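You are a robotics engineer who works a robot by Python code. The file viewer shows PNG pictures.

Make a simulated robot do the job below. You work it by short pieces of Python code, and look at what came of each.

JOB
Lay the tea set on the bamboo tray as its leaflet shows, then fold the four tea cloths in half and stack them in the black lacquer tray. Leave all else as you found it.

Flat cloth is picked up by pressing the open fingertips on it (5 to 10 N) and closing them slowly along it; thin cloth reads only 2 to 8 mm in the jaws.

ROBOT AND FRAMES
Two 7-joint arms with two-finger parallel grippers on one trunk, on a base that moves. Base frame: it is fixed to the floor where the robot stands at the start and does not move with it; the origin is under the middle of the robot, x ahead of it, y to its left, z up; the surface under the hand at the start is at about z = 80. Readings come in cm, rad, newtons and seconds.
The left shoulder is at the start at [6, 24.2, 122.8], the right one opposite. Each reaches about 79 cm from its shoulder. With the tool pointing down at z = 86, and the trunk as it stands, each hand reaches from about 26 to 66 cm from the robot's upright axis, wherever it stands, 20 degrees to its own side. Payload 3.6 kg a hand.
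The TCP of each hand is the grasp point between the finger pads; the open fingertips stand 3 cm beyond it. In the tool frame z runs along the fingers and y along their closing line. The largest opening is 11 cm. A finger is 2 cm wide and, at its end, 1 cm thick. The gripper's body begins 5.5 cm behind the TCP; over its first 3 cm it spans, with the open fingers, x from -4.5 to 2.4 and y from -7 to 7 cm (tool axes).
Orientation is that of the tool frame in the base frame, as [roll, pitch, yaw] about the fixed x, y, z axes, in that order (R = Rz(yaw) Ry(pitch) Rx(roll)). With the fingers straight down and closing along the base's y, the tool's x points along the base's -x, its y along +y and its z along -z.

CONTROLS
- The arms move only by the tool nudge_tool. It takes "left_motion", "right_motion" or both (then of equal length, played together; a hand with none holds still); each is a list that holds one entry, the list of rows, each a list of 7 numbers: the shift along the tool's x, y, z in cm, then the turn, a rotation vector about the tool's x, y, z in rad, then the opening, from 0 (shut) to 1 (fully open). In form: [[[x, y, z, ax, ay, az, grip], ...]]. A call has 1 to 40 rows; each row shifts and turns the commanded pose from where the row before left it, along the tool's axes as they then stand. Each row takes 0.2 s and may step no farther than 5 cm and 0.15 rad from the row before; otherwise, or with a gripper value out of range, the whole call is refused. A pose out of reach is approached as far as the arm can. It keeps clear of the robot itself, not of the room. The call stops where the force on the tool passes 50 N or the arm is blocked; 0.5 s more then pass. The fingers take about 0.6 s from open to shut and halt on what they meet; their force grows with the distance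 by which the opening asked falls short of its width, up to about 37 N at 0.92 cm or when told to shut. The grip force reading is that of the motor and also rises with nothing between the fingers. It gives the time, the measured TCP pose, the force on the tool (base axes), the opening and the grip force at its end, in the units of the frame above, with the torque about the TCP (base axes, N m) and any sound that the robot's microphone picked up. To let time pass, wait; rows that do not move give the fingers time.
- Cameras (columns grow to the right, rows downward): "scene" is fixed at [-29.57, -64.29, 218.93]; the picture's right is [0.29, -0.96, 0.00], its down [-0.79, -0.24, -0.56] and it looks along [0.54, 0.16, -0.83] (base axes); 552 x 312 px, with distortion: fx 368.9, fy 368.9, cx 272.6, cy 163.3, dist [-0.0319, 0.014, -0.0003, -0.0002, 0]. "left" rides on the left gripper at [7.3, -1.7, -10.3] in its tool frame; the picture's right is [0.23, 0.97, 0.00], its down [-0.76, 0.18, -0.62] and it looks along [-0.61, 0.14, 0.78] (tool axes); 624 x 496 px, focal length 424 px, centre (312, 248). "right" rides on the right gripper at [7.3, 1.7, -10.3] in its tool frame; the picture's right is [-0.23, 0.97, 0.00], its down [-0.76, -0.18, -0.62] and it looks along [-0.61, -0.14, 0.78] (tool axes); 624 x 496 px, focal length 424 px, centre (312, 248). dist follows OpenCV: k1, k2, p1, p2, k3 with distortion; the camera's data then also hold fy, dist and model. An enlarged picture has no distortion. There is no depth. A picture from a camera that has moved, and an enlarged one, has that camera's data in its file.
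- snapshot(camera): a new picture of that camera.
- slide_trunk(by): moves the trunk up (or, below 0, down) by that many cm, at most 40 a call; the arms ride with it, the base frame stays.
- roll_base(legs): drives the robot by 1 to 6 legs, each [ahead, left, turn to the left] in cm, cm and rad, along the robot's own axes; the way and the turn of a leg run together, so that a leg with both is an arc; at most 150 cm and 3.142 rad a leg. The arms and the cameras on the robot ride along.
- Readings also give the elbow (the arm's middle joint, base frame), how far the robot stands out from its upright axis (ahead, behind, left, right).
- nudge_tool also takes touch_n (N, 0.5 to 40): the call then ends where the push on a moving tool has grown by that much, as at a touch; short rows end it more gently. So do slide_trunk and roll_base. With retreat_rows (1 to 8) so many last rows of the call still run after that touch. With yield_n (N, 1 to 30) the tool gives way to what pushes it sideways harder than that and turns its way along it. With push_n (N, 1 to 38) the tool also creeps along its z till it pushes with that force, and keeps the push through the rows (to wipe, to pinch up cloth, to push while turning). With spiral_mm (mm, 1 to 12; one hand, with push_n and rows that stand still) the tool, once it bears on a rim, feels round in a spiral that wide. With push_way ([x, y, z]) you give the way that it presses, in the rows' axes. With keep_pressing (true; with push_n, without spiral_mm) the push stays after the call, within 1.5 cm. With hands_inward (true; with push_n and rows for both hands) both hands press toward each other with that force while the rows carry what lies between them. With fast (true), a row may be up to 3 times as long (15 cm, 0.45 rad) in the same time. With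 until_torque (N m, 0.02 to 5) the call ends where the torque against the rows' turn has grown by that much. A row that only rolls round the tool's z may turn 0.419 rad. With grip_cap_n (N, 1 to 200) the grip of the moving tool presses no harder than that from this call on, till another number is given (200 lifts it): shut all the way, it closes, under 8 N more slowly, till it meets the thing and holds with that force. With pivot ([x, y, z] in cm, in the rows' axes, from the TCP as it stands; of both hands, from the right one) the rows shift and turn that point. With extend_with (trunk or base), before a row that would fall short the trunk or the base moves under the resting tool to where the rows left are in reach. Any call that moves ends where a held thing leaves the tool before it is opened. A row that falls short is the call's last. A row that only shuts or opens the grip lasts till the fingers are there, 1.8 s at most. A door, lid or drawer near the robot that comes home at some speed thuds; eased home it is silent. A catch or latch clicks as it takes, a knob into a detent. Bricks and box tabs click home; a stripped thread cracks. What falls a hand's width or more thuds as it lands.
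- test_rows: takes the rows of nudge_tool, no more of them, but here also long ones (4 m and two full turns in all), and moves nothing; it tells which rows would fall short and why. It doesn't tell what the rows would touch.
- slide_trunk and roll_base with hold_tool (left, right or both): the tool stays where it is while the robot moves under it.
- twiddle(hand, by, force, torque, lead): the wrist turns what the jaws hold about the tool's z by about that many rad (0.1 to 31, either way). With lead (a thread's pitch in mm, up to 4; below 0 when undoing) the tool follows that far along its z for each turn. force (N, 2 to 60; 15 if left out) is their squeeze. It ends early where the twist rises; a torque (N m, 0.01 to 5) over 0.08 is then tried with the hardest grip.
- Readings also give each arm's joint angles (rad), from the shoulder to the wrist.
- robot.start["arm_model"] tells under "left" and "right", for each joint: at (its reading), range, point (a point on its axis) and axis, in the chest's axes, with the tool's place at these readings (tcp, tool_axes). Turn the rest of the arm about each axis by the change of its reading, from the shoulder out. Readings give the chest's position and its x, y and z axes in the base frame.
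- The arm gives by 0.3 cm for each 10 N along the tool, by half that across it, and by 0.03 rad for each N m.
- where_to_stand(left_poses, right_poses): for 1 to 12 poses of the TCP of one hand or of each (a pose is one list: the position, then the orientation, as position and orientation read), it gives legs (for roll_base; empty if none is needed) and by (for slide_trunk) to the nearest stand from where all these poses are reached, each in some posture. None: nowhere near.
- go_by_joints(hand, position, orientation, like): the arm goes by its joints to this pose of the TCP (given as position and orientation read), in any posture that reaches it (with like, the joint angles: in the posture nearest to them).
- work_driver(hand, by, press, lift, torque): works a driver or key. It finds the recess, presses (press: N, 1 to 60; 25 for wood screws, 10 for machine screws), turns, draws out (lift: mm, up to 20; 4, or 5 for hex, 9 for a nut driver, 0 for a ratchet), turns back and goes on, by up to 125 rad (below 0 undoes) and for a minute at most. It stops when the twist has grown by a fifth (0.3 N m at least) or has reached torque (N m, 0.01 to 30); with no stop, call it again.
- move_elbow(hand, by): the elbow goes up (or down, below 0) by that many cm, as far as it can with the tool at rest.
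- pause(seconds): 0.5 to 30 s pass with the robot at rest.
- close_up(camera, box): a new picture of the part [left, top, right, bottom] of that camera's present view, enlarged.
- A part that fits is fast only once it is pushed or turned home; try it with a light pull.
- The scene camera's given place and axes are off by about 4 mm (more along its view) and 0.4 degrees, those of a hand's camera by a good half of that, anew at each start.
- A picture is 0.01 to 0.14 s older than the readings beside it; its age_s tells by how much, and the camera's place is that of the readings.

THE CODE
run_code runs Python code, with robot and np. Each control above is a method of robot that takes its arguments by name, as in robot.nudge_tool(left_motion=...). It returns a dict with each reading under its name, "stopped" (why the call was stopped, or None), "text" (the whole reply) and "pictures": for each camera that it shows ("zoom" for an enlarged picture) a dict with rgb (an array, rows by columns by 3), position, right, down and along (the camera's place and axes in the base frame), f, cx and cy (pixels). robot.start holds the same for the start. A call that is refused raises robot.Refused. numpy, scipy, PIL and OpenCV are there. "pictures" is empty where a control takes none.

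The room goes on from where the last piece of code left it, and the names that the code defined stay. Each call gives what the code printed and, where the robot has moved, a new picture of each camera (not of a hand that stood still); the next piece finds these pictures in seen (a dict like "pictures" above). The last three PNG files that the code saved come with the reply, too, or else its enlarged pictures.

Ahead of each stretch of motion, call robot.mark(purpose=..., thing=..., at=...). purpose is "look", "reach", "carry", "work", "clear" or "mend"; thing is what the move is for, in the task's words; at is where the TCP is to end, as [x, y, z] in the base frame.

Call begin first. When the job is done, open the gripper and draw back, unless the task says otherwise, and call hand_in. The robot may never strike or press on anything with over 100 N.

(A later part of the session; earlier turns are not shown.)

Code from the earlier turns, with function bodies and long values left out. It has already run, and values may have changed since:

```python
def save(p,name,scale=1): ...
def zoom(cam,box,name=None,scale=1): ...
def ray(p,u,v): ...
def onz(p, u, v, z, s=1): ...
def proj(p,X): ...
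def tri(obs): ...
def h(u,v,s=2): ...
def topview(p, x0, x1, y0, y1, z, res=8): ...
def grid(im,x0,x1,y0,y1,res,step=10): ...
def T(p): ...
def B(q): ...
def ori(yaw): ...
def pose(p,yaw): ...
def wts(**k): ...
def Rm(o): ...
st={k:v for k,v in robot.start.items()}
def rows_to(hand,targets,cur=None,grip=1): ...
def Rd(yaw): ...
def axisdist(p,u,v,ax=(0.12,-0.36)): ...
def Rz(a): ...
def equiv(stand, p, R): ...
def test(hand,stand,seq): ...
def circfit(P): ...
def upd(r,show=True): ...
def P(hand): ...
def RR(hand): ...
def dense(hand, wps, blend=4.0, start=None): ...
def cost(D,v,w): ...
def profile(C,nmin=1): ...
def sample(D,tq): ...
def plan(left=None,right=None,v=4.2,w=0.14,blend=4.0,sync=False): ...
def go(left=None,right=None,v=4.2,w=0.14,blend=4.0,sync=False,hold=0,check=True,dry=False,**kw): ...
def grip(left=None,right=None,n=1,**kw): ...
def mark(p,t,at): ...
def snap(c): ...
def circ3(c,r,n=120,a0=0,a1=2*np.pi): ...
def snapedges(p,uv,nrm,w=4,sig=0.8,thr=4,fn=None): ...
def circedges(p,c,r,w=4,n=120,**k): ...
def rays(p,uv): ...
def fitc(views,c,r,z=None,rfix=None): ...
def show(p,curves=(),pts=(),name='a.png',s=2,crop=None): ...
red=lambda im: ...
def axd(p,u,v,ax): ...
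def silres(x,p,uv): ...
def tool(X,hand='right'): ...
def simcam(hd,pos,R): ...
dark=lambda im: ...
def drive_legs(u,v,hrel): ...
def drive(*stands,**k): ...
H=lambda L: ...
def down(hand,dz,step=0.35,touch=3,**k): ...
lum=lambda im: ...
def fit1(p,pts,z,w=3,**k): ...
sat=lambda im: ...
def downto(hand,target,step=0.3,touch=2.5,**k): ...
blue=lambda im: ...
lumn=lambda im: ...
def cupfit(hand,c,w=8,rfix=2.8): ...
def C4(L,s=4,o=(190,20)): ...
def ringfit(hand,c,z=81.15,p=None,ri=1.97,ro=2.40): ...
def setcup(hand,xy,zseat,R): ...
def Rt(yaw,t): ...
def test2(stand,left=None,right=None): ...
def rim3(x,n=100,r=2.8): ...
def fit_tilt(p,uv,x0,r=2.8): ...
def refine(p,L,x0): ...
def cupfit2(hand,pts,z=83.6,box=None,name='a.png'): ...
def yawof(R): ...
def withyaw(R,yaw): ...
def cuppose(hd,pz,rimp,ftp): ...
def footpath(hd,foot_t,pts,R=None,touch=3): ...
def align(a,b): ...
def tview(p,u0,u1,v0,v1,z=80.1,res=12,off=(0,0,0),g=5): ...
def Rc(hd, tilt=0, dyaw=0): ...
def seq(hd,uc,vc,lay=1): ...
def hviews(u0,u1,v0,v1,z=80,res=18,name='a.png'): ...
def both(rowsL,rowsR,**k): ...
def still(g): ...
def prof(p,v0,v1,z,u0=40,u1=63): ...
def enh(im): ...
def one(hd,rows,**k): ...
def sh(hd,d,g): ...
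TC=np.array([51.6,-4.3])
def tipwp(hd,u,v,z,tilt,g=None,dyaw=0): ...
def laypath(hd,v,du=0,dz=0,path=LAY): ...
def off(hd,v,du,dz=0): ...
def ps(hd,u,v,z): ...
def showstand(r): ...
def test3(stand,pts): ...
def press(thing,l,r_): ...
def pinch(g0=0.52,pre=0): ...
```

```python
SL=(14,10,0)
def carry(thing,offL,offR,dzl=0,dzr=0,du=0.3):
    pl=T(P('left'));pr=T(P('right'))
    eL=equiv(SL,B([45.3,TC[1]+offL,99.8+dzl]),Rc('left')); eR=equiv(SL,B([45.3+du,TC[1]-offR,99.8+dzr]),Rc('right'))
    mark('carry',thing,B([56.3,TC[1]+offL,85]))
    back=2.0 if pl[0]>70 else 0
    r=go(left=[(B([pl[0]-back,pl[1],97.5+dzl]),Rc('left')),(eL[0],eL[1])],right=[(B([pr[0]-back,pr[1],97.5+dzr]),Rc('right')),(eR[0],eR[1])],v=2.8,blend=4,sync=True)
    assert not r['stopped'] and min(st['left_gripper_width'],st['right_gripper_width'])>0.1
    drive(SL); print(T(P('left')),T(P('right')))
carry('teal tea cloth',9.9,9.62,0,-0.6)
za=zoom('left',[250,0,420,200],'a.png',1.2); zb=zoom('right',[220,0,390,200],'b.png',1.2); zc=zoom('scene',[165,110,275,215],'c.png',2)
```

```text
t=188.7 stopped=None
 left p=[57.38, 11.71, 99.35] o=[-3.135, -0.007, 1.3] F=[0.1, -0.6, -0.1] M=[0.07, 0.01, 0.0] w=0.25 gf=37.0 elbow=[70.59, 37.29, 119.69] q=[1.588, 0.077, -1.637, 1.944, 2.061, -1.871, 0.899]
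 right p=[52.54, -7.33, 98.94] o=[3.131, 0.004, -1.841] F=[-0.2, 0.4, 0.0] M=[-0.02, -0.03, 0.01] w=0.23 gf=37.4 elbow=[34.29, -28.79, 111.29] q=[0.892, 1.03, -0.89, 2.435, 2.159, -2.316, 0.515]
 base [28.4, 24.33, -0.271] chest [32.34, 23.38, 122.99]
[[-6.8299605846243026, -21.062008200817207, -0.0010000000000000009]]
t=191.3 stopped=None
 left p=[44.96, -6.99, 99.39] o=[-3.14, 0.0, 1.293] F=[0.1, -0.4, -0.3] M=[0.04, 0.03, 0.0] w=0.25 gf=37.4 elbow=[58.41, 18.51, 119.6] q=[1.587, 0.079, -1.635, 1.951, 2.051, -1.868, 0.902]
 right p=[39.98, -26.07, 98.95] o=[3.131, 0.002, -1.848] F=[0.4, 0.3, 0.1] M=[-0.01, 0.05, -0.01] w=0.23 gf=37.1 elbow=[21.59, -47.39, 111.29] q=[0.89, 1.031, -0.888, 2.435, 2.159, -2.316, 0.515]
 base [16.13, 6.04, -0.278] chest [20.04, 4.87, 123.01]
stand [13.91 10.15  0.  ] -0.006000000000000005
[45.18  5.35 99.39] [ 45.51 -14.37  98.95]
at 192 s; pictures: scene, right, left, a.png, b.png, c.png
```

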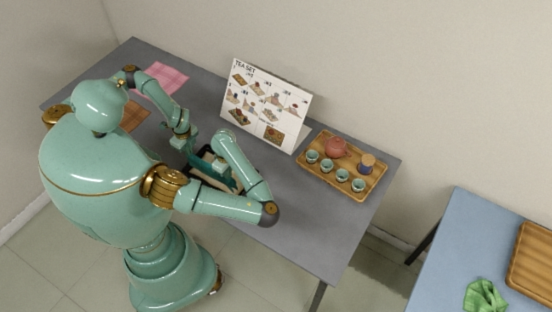

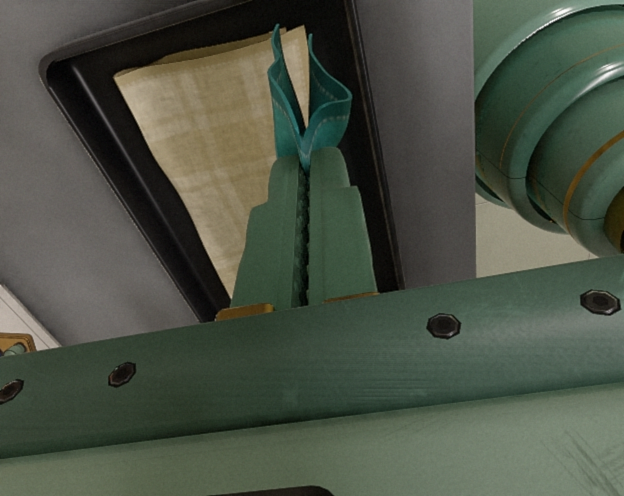

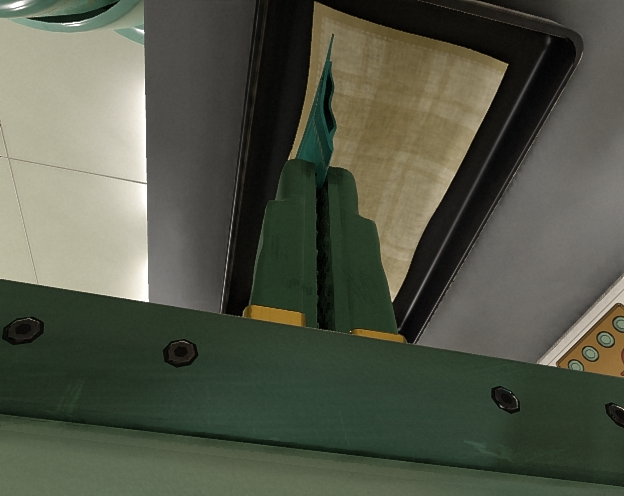

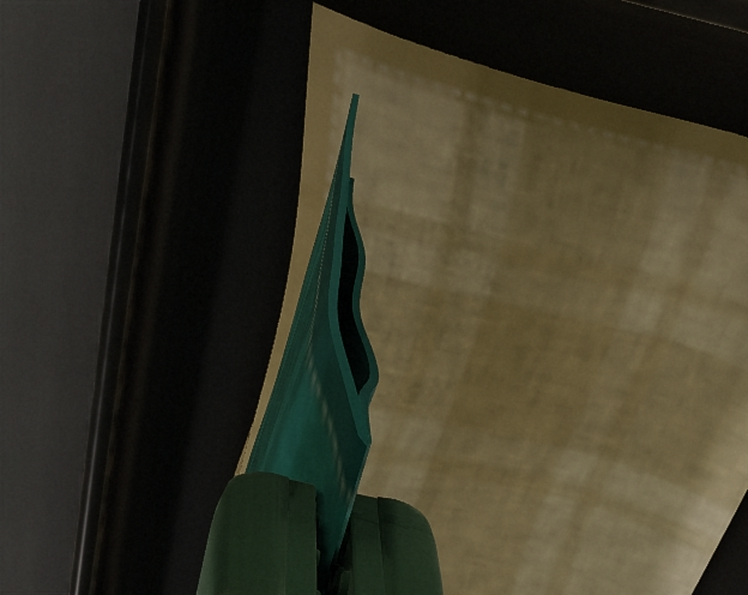

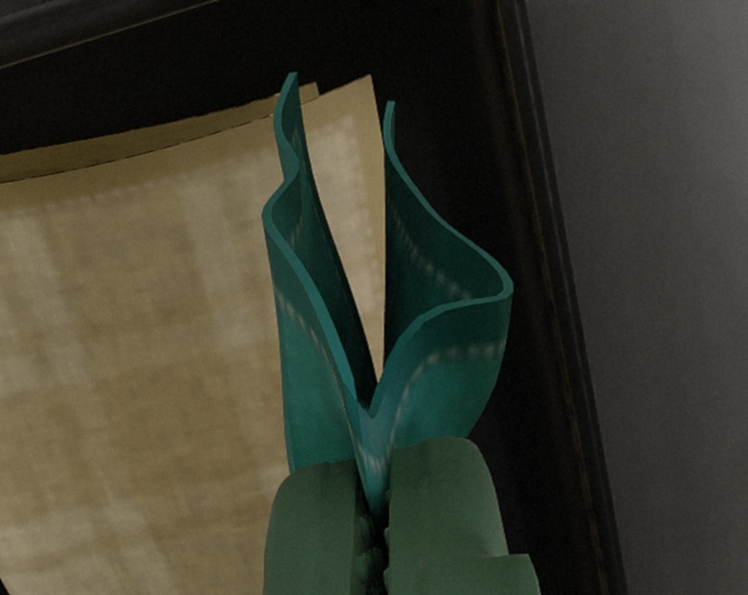

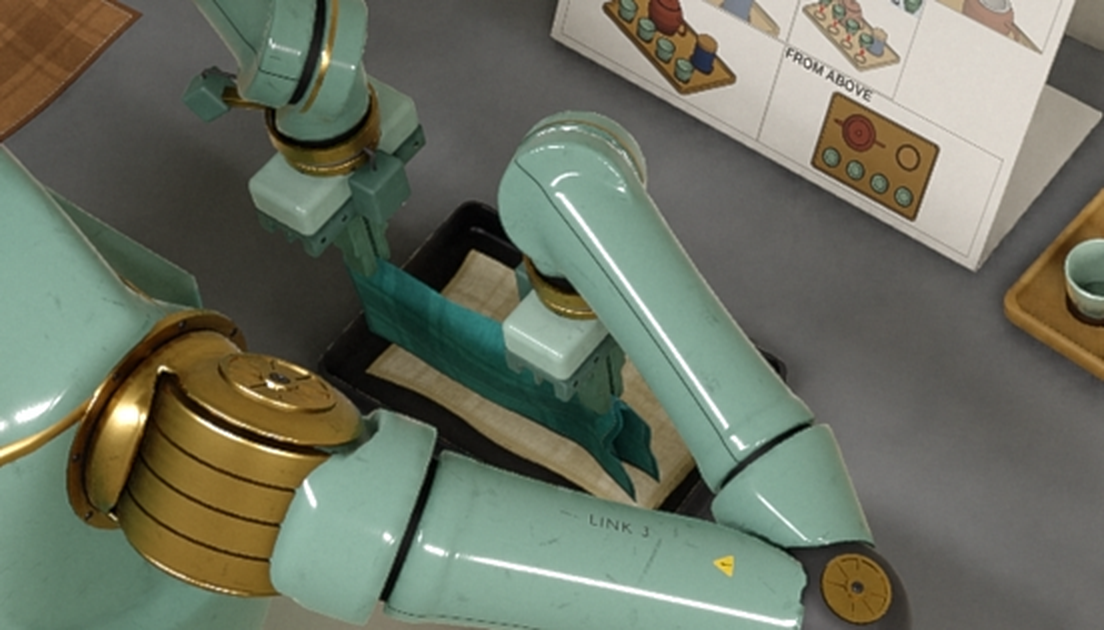

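```python
pv=hviews(38,66,-22,12,z=80.8,name='a.png')
def lay(thing,vl,vr,Ll,Lr,hs,du=0.3,u0=44.2,uf=57.9):
    # L: free length below the fingertips; hs: height of stack over the tray floor
    w={}
    for hd,v,L,d in(('left',vl,Ll,0),('right',vr,Lr,du)):
        ue=uf-(12.5-L); zb=80.5+hs; span=ue-u0
        pts=[(u0,zb+L+1.1,0),(u0+0.4,zb+L-0.2,0),(u0+0.29*span,zb+0.875*L,0.12),(u0+0.57*span,zb+0.625*L,0.28),(u0+0.80*span,zb+0.32*L,0.4),(u0+0.93*span,zb+1.6,0.45),(ue,zb+1.25,0.45)]
        w[hd]=[tipwp(hd,u+d,v,z,t) for u,z,t in pts]
    mark('work',thing,w['left'][-1][0])
    go(left=w['left'],right=w['right'],v=1.5,w=0.08,blend=1.2,sync=True,hold=1)
    print(T(P('left')+RR('left')@[0,0,3]),T(P('right')+RR('right')@[0,0,3]))
lay('teal tea cloth',5.45,-14.2,10.6,9.9,0.35)
zb=zoom('scene',[165,125,275,215],'b.png',2)
pv=hviews(38,66,-22,12,z=81.0,name='c.png')
```

```text
t=196.2 stopped=None
 left p=[56.65, -10.2, 84.82] o=[-2.696, 0.0, 1.3] F=[-0.1, -0.7, 0.1] M=[-0.02, -0.03, 0.03] w=0.25 gf=36.2 elbow=[53.11, 13.0, 109.99] q=[1.243, -0.138, -1.548, 0.791, 2.189, -1.936, -0.009]
 right p=[50.92, -28.99, 84.81] o=[2.693, 0.0, -1.843] F=[0.7, 0.6, 0.9] M=[0.01, 0.05, 0.0] w=0.23 gf=37.1 elbow=[31.1, -39.0, 104.81] q=[0.908, 0.574, -0.995, 1.388, 2.142, -2.428, 0.03]
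 base [16.13, 6.04, -0.28] chest [19.99, 4.76, 123.08]
[56.01  5.39 82.11] [ 55.54 -14.24  82.11]
at 196 s; pictures: scene, right, left, a.png, b.png, c.png
```

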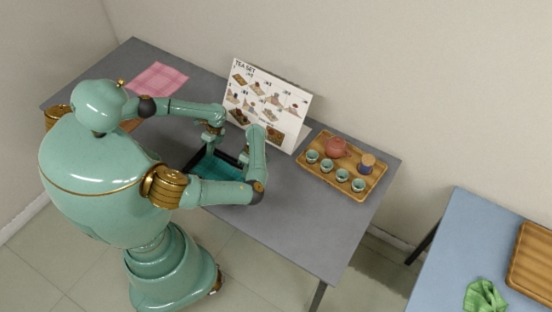

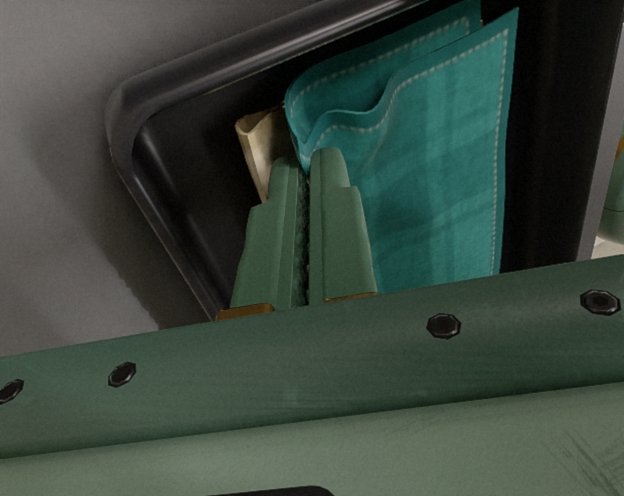

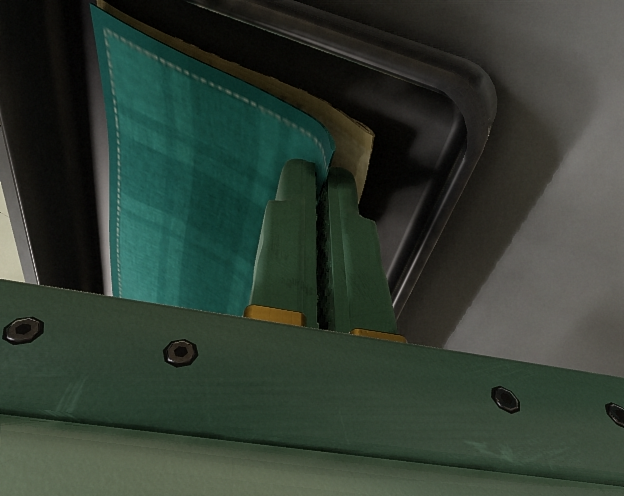

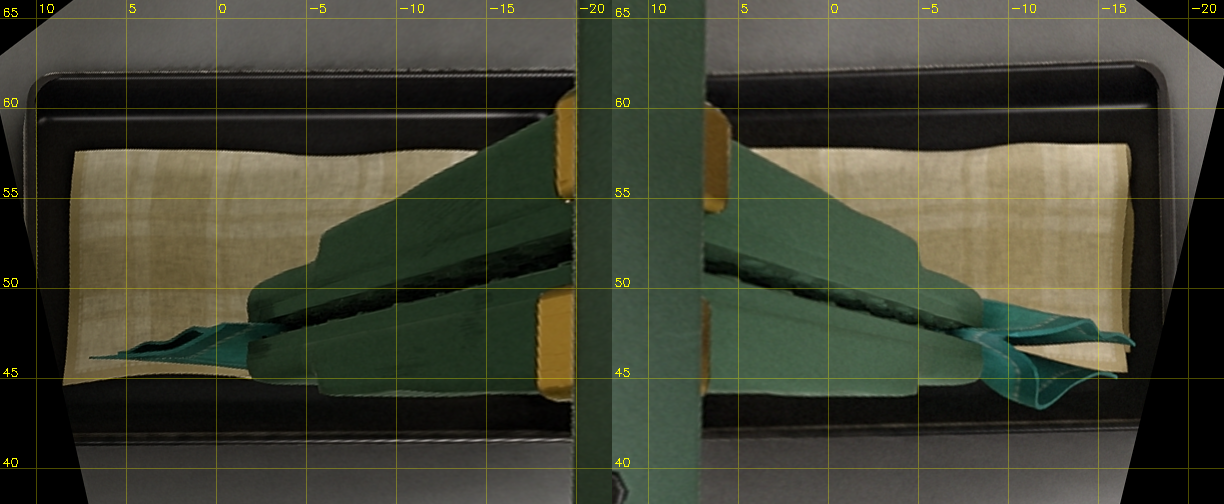

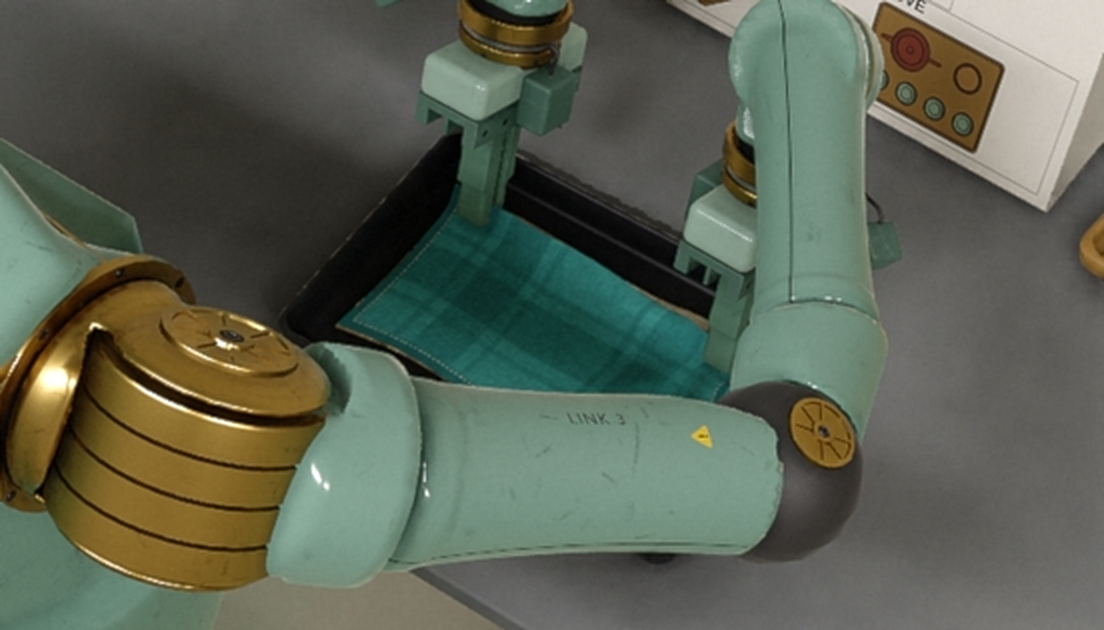

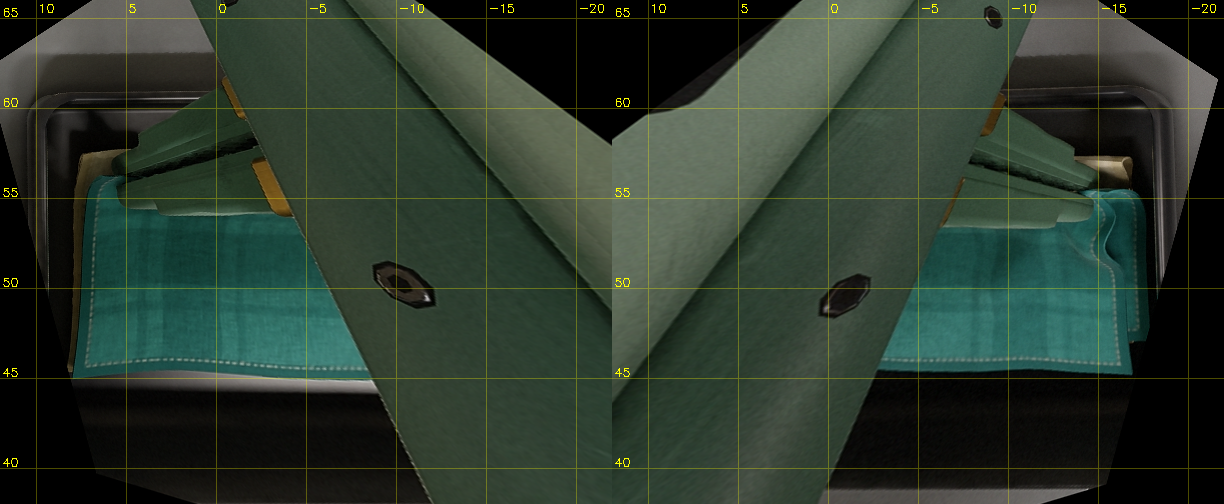

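```python
def release(thing,gopen=0.2):
    tp={hd:T(P(hd)+RR(hd)@[0,0,3]) for hd in('left','right')}
    mark('clear',thing,B([58,tp['left'][1],96]))
    both([still(gopen)],[still(gopen)])
    w={hd:[tipwp(hd,t[0]+1.6,t[1],t[2]+1.6,0.45,gopen),tipwp(hd,t[0]+2.9,t[1],t[2]+5,0.35,0.25),tipwp(hd,56.5,t[1]+(1.5 if hd=='left' else -1.5),93,0.0,0.52)] for hd,t in tp.items()}
    go(left=w['left'],right=w['right'],v=2.4,w=0.12,blend=1.5,sync=True)
release('teal tea cloth')
zb=zoom('scene',[165,125,275,215],'b.png',2)
pv=hviews(38,66,-22,12,z=81.0,name='c.png')
```

```text
t=201.4 stopped=None
 left p=[56.63, -10.19, 84.82] o=[-2.695, 0.0, 1.3] F=[0.0, -0.1, 0.1] M=[0.02, -0.02, 0.02] w=2.24 gf=0.0 elbow=[53.09, 13.09, 109.98] q=[1.243, -0.136, -1.548, 0.792, 2.19, -1.936, -0.005]
 right p=[50.98, -29.01, 84.76] o=[2.691, 0.0, -1.843] F=[0.4, 0.3, 0.3] M=[-0.04, 0.04, 0.03] w=2.22 gf=0.0 elbow=[31.11, -39.01, 104.7] q=[0.908, 0.572, -0.993, 1.382, 2.14, -2.428, 0.026]
 base [16.13, 6.04, -0.28] chest [20.01, 4.75, 123.08]
t=203.3 stopped=None
 left p=[56.26, -8.57, 96.03] o=[-3.14, -0.004, 1.298] F=[-0.3, 0.1, -0.2] M=[-0.02, -0.05, 0.0] w=5.74 gf=0.1 elbow=[58.41, 20.2, 116.88] q=[1.496, 0.133, -1.595, 1.595, 1.972, -1.854, 0.492]
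 right p=[50.2, -30.37, 95.97] o=[-3.14, -0.002, -1.843] F=[0.4, -0.1, -0.4] M=[0.04, 0.06, -0.01] w=5.74 gf=0.1 elbow=[25.89, -44.6, 108.19] q=[0.899, 0.838, -0.833, 1.997, 2.021, -2.351, 0.206]
 base [16.13, 6.04, -0.28] chest [20.07, 4.74, 122.95]
at 203 s; pictures: scene, right, left, b.png, c.png
```

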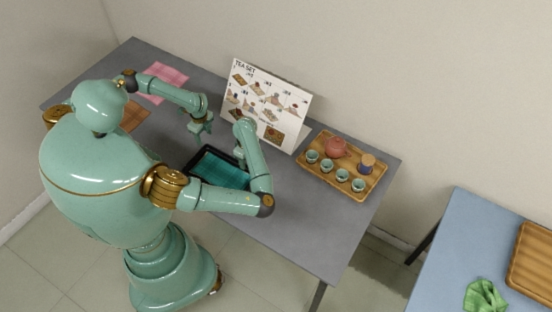

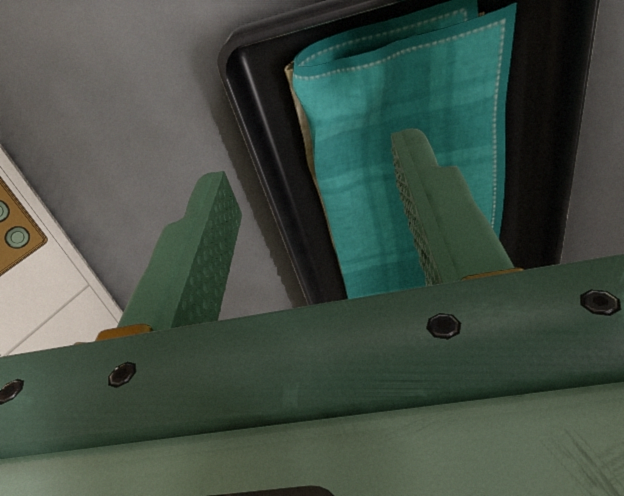

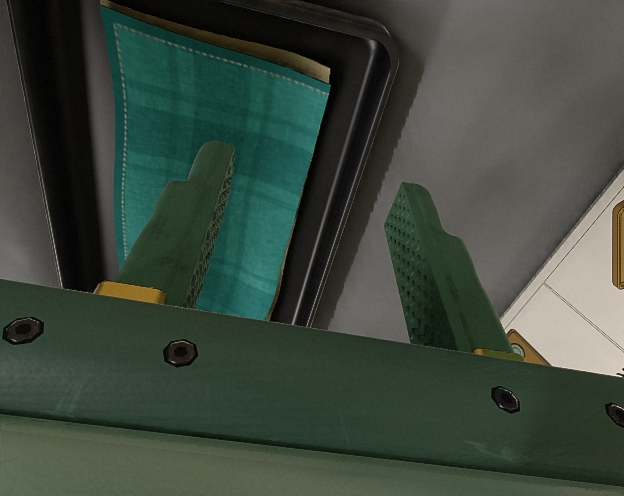

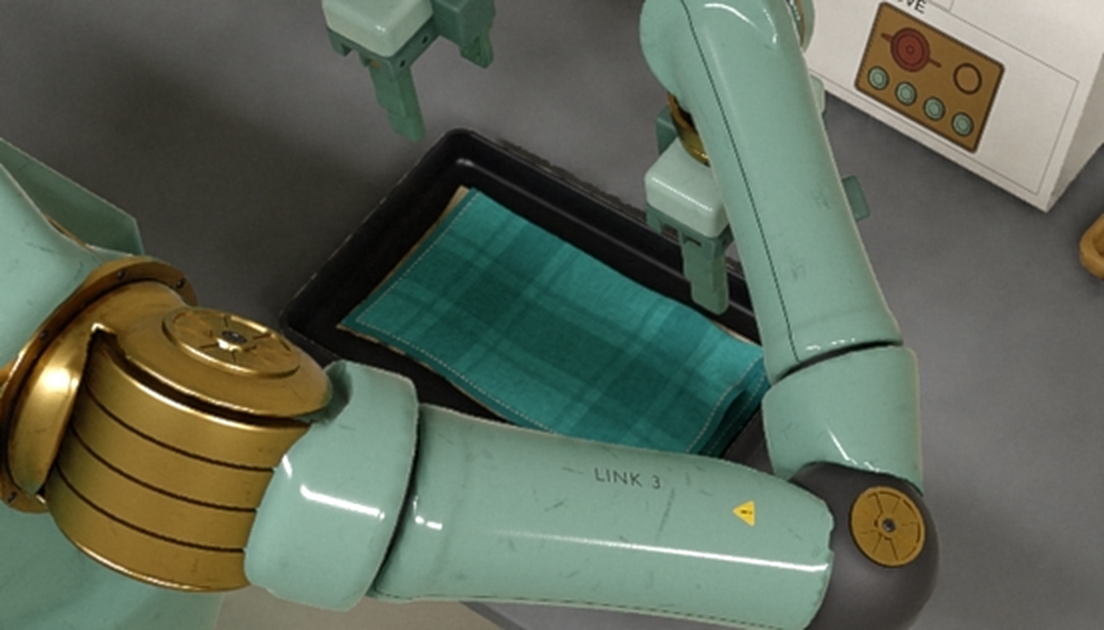

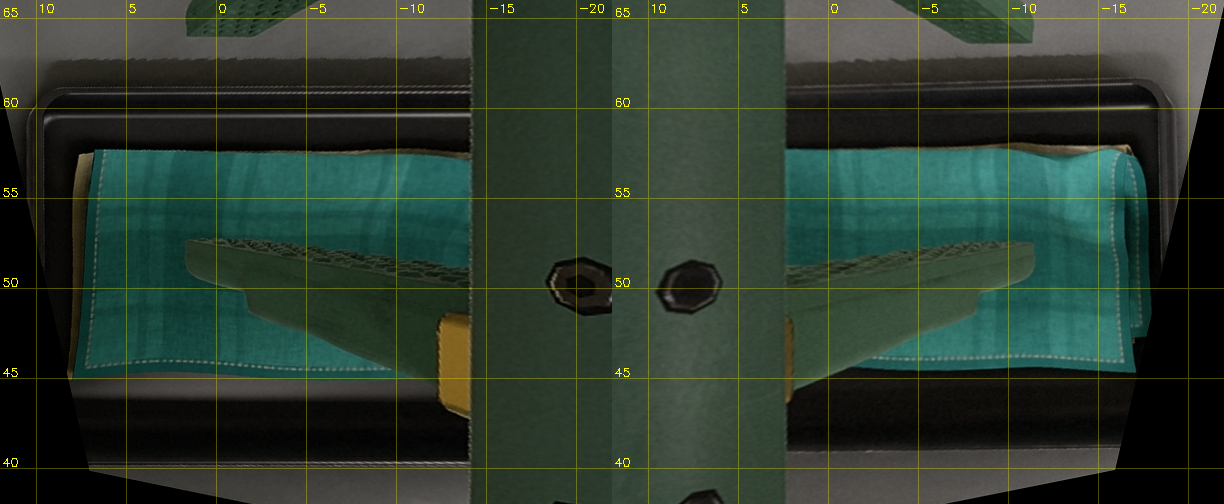

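```python
SBr=(14,46,0)
eL=equiv(SBr,B([50.4,72.7,95]),Rc('left')); eR=equiv(SBr,B([50.3,48.3,95]),Rc('right'))
mark('reach','brown tea cloth',B([50.3,71.2,83.2]))
go(left=[(eL[0],eL[1],0.52)],right=[(eR[0],eR[1],0.52)])
drive(SBr)
pv=hviews(33,68,44,78,z=80.15,name='c.png')
zb=zoom('scene',[176,140,266,210],'b.png',2)
```

```text
t=205.6 stopped=None
 left p=[58.56, 21.68, 94.83] o=[-3.14, 0.005, 1.288] F=[-0.3, -0.3, -0.2] M=[0.04, -0.05, 0.01] w=5.74 gf=0.1 elbow=[50.5, 49.3, 117.99] q=[1.368, 1.129, -1.541, 2.224, 1.848, -1.742, 0.068]
 right p=[51.63, -1.73, 95.1] o=[3.14, 0.002, -1.85] F=[0.1, 0.0, -0.1] M=[0.02, 0.02, -0.01] w=5.74 gf=0.0 elbow=[40.81, -27.59, 107.01] q=[1.124, 0.131, -1.293, 1.831, 1.963, -2.384, 0.873]
 base [16.13, 6.03, -0.28] chest [19.99, 4.81, 123.1]
[[-0.06041166059811978, 35.85837004224481, 0.008000000000000007]]
t=208.5 stopped=None
 left p=[68.28, 57.53, 94.84] o=[-3.14, 0.003, 1.298] F=[-0.2, -0.2, 0.0] M=[0.01, -0.03, 0.0] w=5.74 gf=0.1 elbow=[60.01, 85.09, 117.99] q=[1.37, 1.127, -1.541, 2.222, 1.85, -1.744, 0.07]
 right p=[61.63, 34.06, 95.13] o=[3.14, 0.003, -1.84] F=[0.1, -0.1, 0.1] M=[0.02, 0.03, 0.0] w=5.74 gf=0.0 elbow=[51.0, 8.1, 107.0] q=[1.124, 0.133, -1.292, 1.833, 1.963, -2.382, 0.871]
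 base [25.81, 41.44, -0.271] chest [29.87, 40.26, 123.07]
stand [13.73 46.85  0.  ] 0.0010000000000000009
at 208 s; pictures: scene, right, left, c.png, b.png
```

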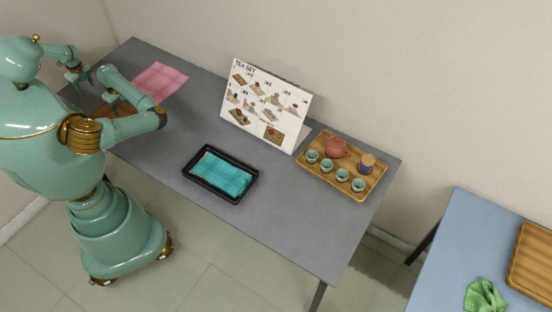

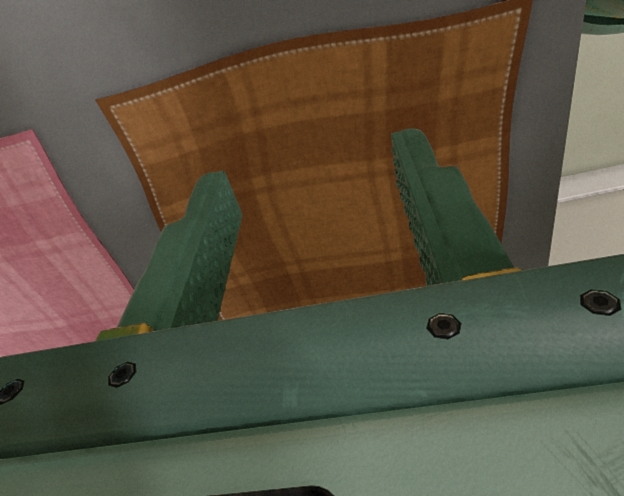

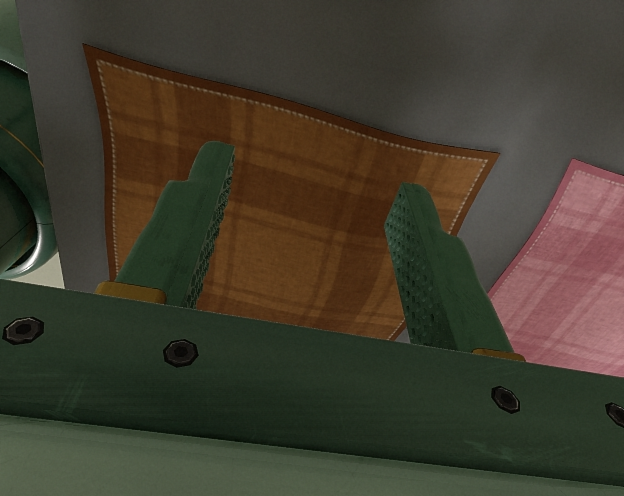

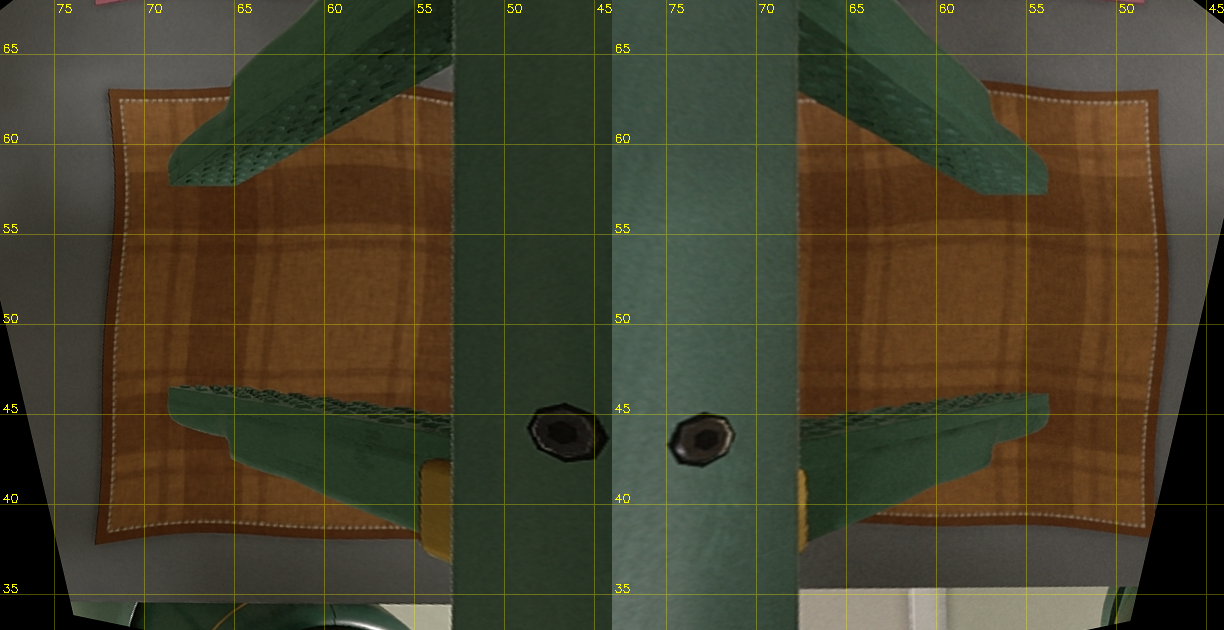

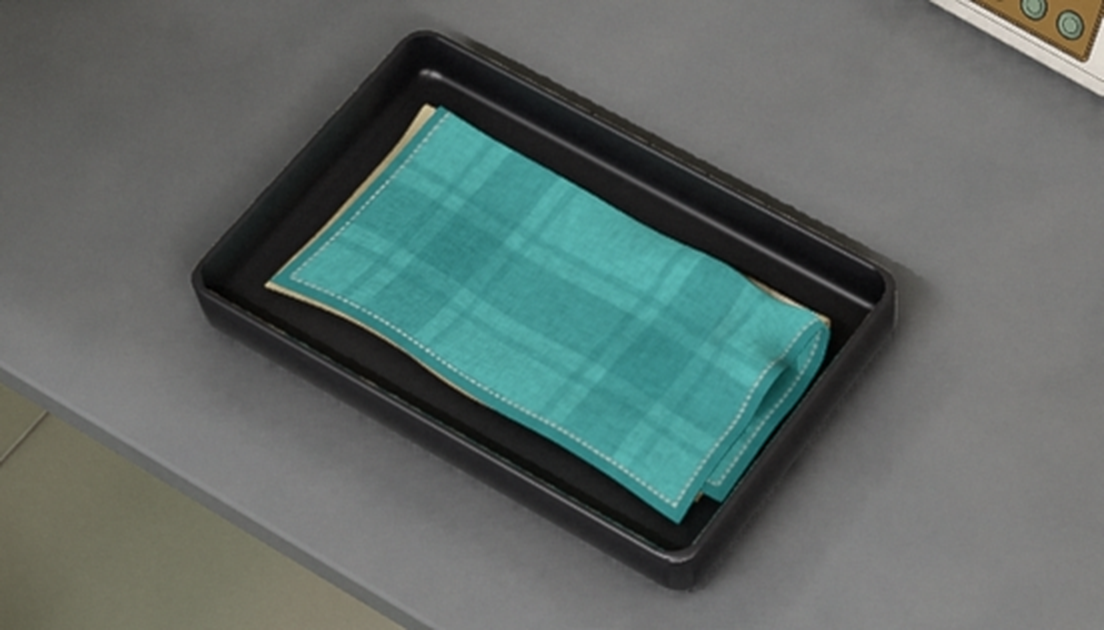

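```python
press('brown tea cloth',(50.0,70.4),(50.1,49.6))
assert 5<st['left_force'][2]<16 and 5<st['right_force'][2]<16
pinch(0.52)
pv=hviews(33,68,44,78,z=80.25,name='c.png')
```

```text
t=210.0 stopped=None
 left p=[67.07, 54.42, 83.9] o=[-3.141, -0.001, 1.3] F=[0.2, -0.5, -0.1] M=[0.05, 0.02, 0.01] w=5.74 gf=0.2 elbow=[61.3, 81.3, 112.01] q=[1.131, 0.948, -1.611, 2.053, 1.499, -1.552, 0.068]
 right p=[61.52, 34.33, 83.9] o=[3.14, -0.005, -1.843] F=[0.5, 0.1, 0.1] M=[0.0, 0.07, 0.0] w=5.74 gf=0.2 elbow=[45.51, 10.49, 99.6] q=[0.819, 0.103, -1.251, 1.651, 1.492, -2.206, 0.529]
 base [25.81, 41.45, -0.271] chest [29.88, 40.31, 123.06]
t=211.2 stopped=None
 left p=[67.07, 54.41, 83.2] o=[-3.14, -0.001, 1.3] F=[0.0, 1.1, 9.3] M=[0.09, 0.17, 0.0] w=5.74 gf=0.4 elbow=[61.21, 81.09, 111.61] q=[1.117, 0.939, -1.613, 2.03, 1.485, -1.536, 0.052]
 right p=[61.54, 34.33, 83.21] o=[-3.133, -0.005, -1.845] F=[-1.6, -1.2, 10.7] M=[-0.19, -0.22, -0.05] w=5.72 gf=0.1 elbow=[45.29, 10.7, 99.4] q=[0.806, 0.099, -1.255, 1.634, 1.45, -2.178, 0.503]
 base [25.8, 41.45, -0.271] chest [29.73, 40.34, 123.08]
[49.99 70.43 83.2 ] [50.05 49.6  83.21]
t=219.6 stopped=None
 left p=[66.9, 54.42, 83.2] o=[-3.14, 0.004, 1.3] F=[-3.3, 0.6, 8.7] M=[0.08, 0.09, 0.01] w=0.55 gf=5.5 elbow=[61.11, 81.2, 111.6] q=[1.112, 0.942, -1.611, 2.035, 1.482, -1.531, 0.051]
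 right p=[61.45, 34.38, 83.22] o=[-3.138, 0.0, -1.841] F=[-0.6, -1.2, 8.3] M=[-0.1, 0.01, -0.01] w=0.25 gf=37.1 elbow=[45.19, 10.61, 99.4] q=[0.806, 0.103, -1.257, 1.637, 1.454, -2.171, 0.497]
 base [25.81, 41.45, -0.271] chest [29.74, 40.34, 123.06]
[49.82 70.39 83.2 ] [49.95 49.63 83.22]
at 220 s; pictures: scene, right, left, c.png
```

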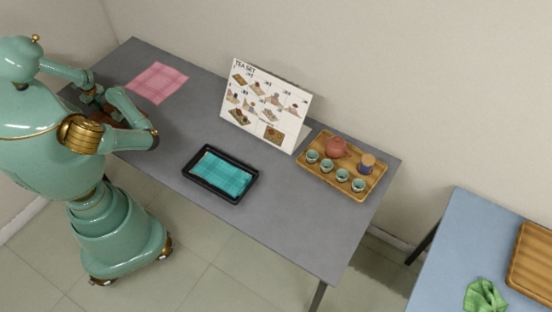

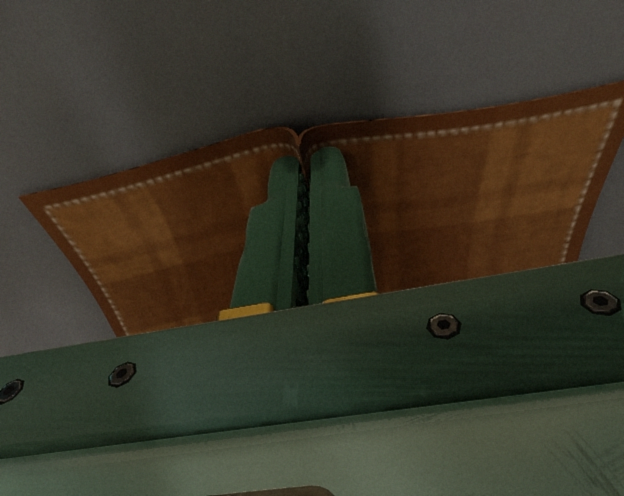

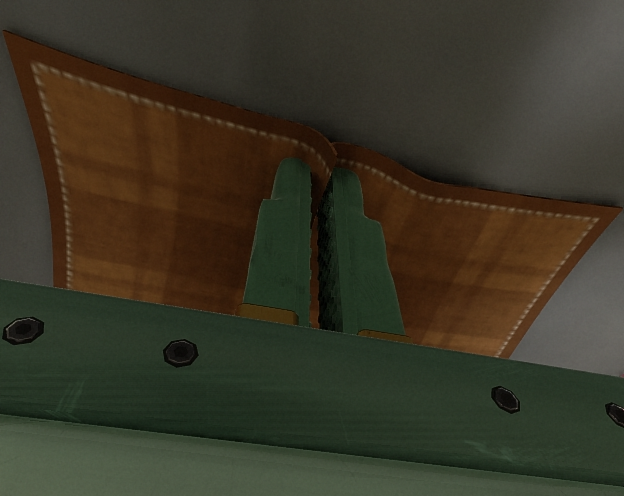

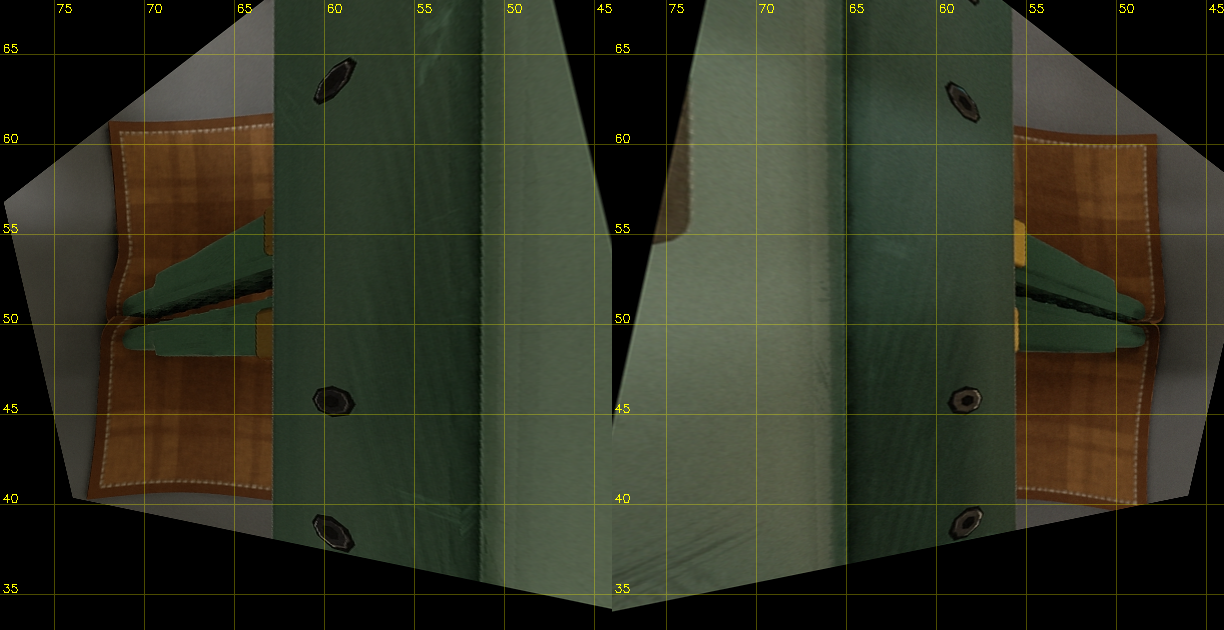

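```python
import inspect
mark('work','brown tea cloth',P('left'))
r=one('left',[still(0.03),still(0),still(0)])
print(r['text'])
```

```text
t=222.0 stopped=None
 left p=[66.93, 54.43, 83.23] o=[-3.14, 0.004, 1.3] F=[-2.5, -0.1, 4.3] M=[0.02, 0.0, -0.01] w=0.23 gf=37.0 elbow=[61.08, 81.29, 111.58] q=[1.114, 0.944, -1.611, 2.037, 1.484, -1.531, 0.052]
 base [25.81, 41.45, -0.271] chest [29.8, 40.33, 123.05]
clock: 222.0
left_position: [66.93, 54.43, 83.23]
left_orientation: [-3.14, 0.004, 1.3]
left_force: [-2.5, -0.1, 4.3]
left_mean force: [-0.34, -0.27, 0.22]
left_moment: [0.02, 0.0, -0.01]
left_gripper_width: 0.23
left_grasp_force: 37.0
left_joint angles: [1.114, 0.944, -1.611, 2.037, 1.484, -1.531, 0.052]
left_elbow: [61.08, 81.29, 111.58]
right_position: [61.46, 34.38, 83.22]
right_orientation: [-3.138, -0.002, -1.841]
right_force: [-1.2, -0.8, 7.8]
right_mean force: [-2.07, -1.44, 9.36]
right_moment: [-0.13, 0.03, -0.02]
right_gripper_width: 0.25
right_grasp_force: 37.2
right_joint angles: [0.806, 0.103, -1.257, 1.637, 1.457, -2.173, 0.499]
right_elbow: [45.3, 10.59, 99.42]
left joints allow a turn about the tool's z of: [2.967, -2.967]
trunk travel left (down, up): [-34.4, 41.9]
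robot x, y, heading: [25.81, 41.45, -0.271]
stands out: [42.0, 33.0, 54.0, 31.0]
chest position: [29.8, 40.33, 123.05]
chest axes: [[0.9584, -0.2633, -0.1105], [0.2649, 0.9643, 0.0002], [0.1066, -0.0294, 0.9939]]
at 222 s; pictures: scene, left
```

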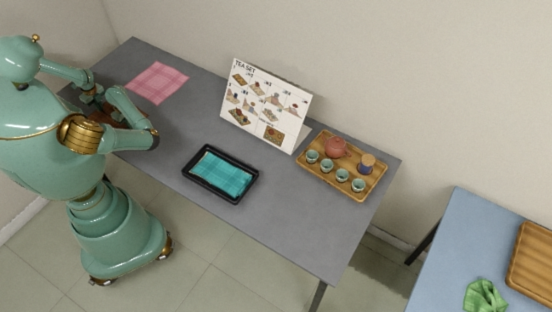

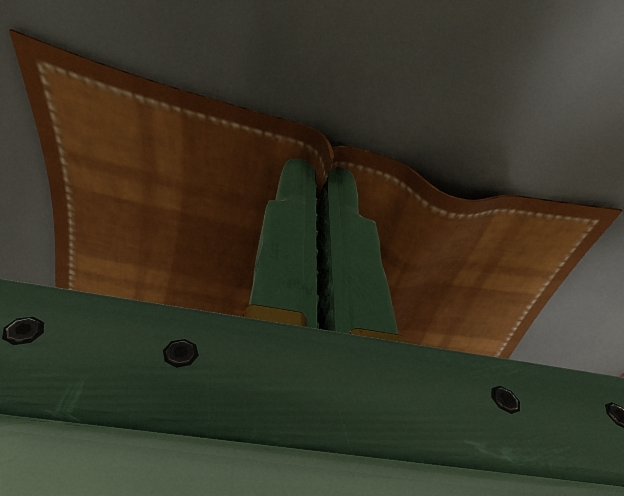

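```python
carry('brown tea cloth',10.5,10.26,dzl=0,dzr=0)
print(st['left_gripper_width'],st['right_gripper_width'])
zoom('scene',[150,90,290,220],'z1')
```

```text
t=225.9 stopped=None
 left p=[54.98, 29.3, 99.17] o=[3.14, -0.005, 1.299] F=[0.0, -0.2, -0.2] M=[0.02, 0.0, 0.0] w=0.23 gf=37.0 elbow=[68.31, 54.9, 119.78] q=[1.593, 0.094, -1.648, 1.972, 2.044, -1.855, 0.899]
 right p=[49.81, 9.17, 99.42] o=[3.136, 0.0, -1.84] F=[0.5, 0.0, -0.2] M=[0.02, 0.04, -0.02] w=0.25 gf=37.1 elbow=[31.6, -12.4, 112.51] q=[0.93, 1.07, -0.92, 2.449, 2.154, -2.272, 0.49]
 base [25.81, 41.45, -0.271] chest [29.88, 40.29, 123.04]
[[0.2563539590003153, -36.860320489551015, -0.0010000000000000009]]
t=229.2 stopped=None
 left p=[45.83, -5.62, 99.18] o=[3.14, -0.003, 1.303] F=[0.1, 0.3, -0.3] M=[-0.06, -0.01, 0.0] w=0.23 gf=37.2 elbow=[58.88, 20.0, 119.8] q=[1.593, 0.096, -1.648, 1.974, 2.042, -1.855, 0.897]
 right p=[40.68, -25.79, 99.46] o=[3.136, -0.002, -1.836] F=[0.5, 0.4, -0.2] M=[-0.04, 0.05, -0.01] w=0.25 gf=36.7 elbow=[22.61, -47.61, 112.51] q=[0.932, 1.07, -0.922, 2.452, 2.154, -2.272, 0.494]
 base [16.6, 6.59, -0.264] chest [20.63, 5.24, 123.02]
stand [14.22 10.81  0.  ] 0.008000000000000007
[45.65  6.9  99.18] [ 46.11 -13.91  99.46]
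0.23 0.25
Traceback (most recent call last):
  File "code124", line 3, in <module>
    zoom('scene',[150,90,290,220],'z1')
    ~~~~^^^^^^^^^^^^^^^^^^^^^^^^^^^^^^^
  File "code2", line 3, in zoom
    if name: save(z,name,scale)
             ~~~~^^^^^^^^^^^^^^
  File "code1", line 11, in save
    im.save(name)
    ~~~~~~~^^^^^^
ValueError: unknown file extension:
at 230 s; pictures: scene, right, left, 445_zoom.png
```

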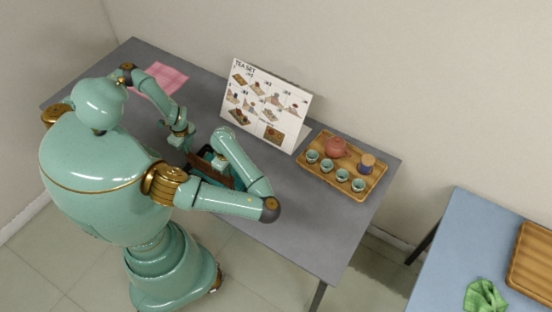

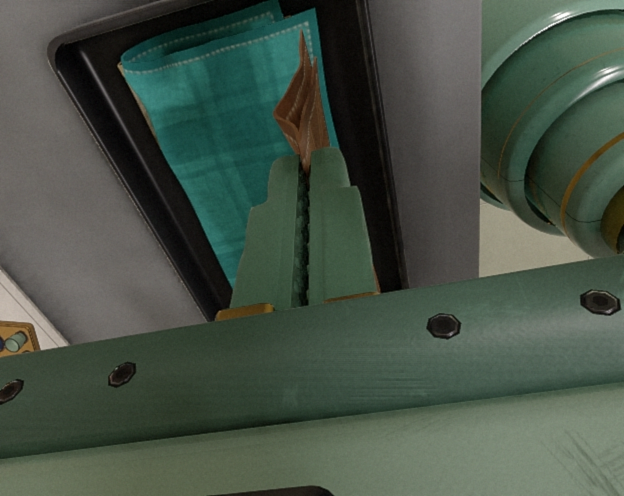

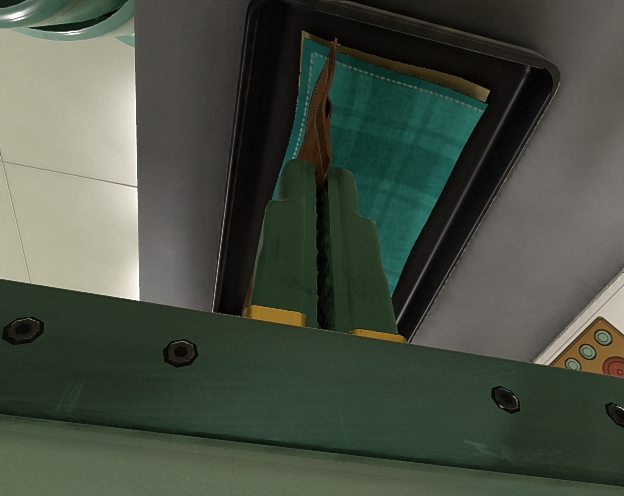

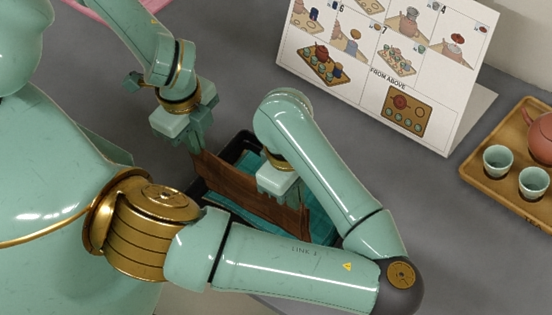

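```python
zoom('left',[240,20,400,190]); zoom('right',[230,10,390,190])
```

```text
at 230 s; pictures: 447_zoom.png, 448_zoom.png
```

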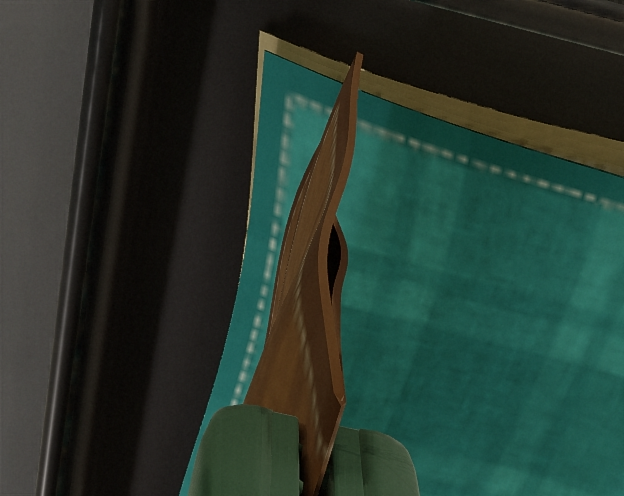

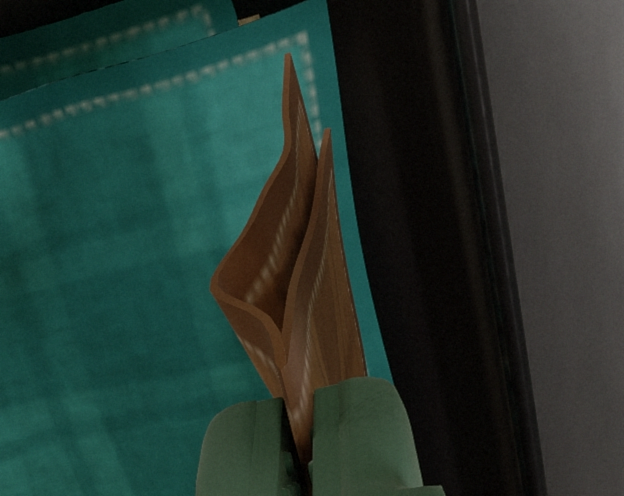

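```python
lay('brown tea cloth',vl=6.1,vr=-14.65,Ll=10.3,Lr=10.4,hs=0.7)
ps=hviews(38,66,-22,12,z=81.2)
```

```text
t=233.5 stopped=None
 left p=[56.5, -9.43, 85.15] o=[-2.693, 0.002, 1.299] F=[-0.5, -0.1, 0.1] M=[0.0, -0.11, 0.0] w=0.23 gf=37.2 elbow=[53.9, 14.29, 110.01] q=[1.25, -0.124, -1.566, 0.852, 2.204, -1.93, 0.021]
 right p=[51.34, -29.51, 85.16] o=[2.693, -0.002, -1.841] F=[0.0, 0.5, -0.4] M=[-0.06, 0.0, 0.03] w=0.25 gf=36.6 elbow=[31.6, -39.79, 105.49] q=[0.922, 0.628, -1.021, 1.415, 2.157, -2.391, 0.007]
 base [16.59, 6.58, -0.264] chest [20.62, 5.16, 123.04]
[55.66  6.09 82.45] [ 56.08 -14.64  82.46]
at 235 s; pictures: scene, right, left, a.png
```

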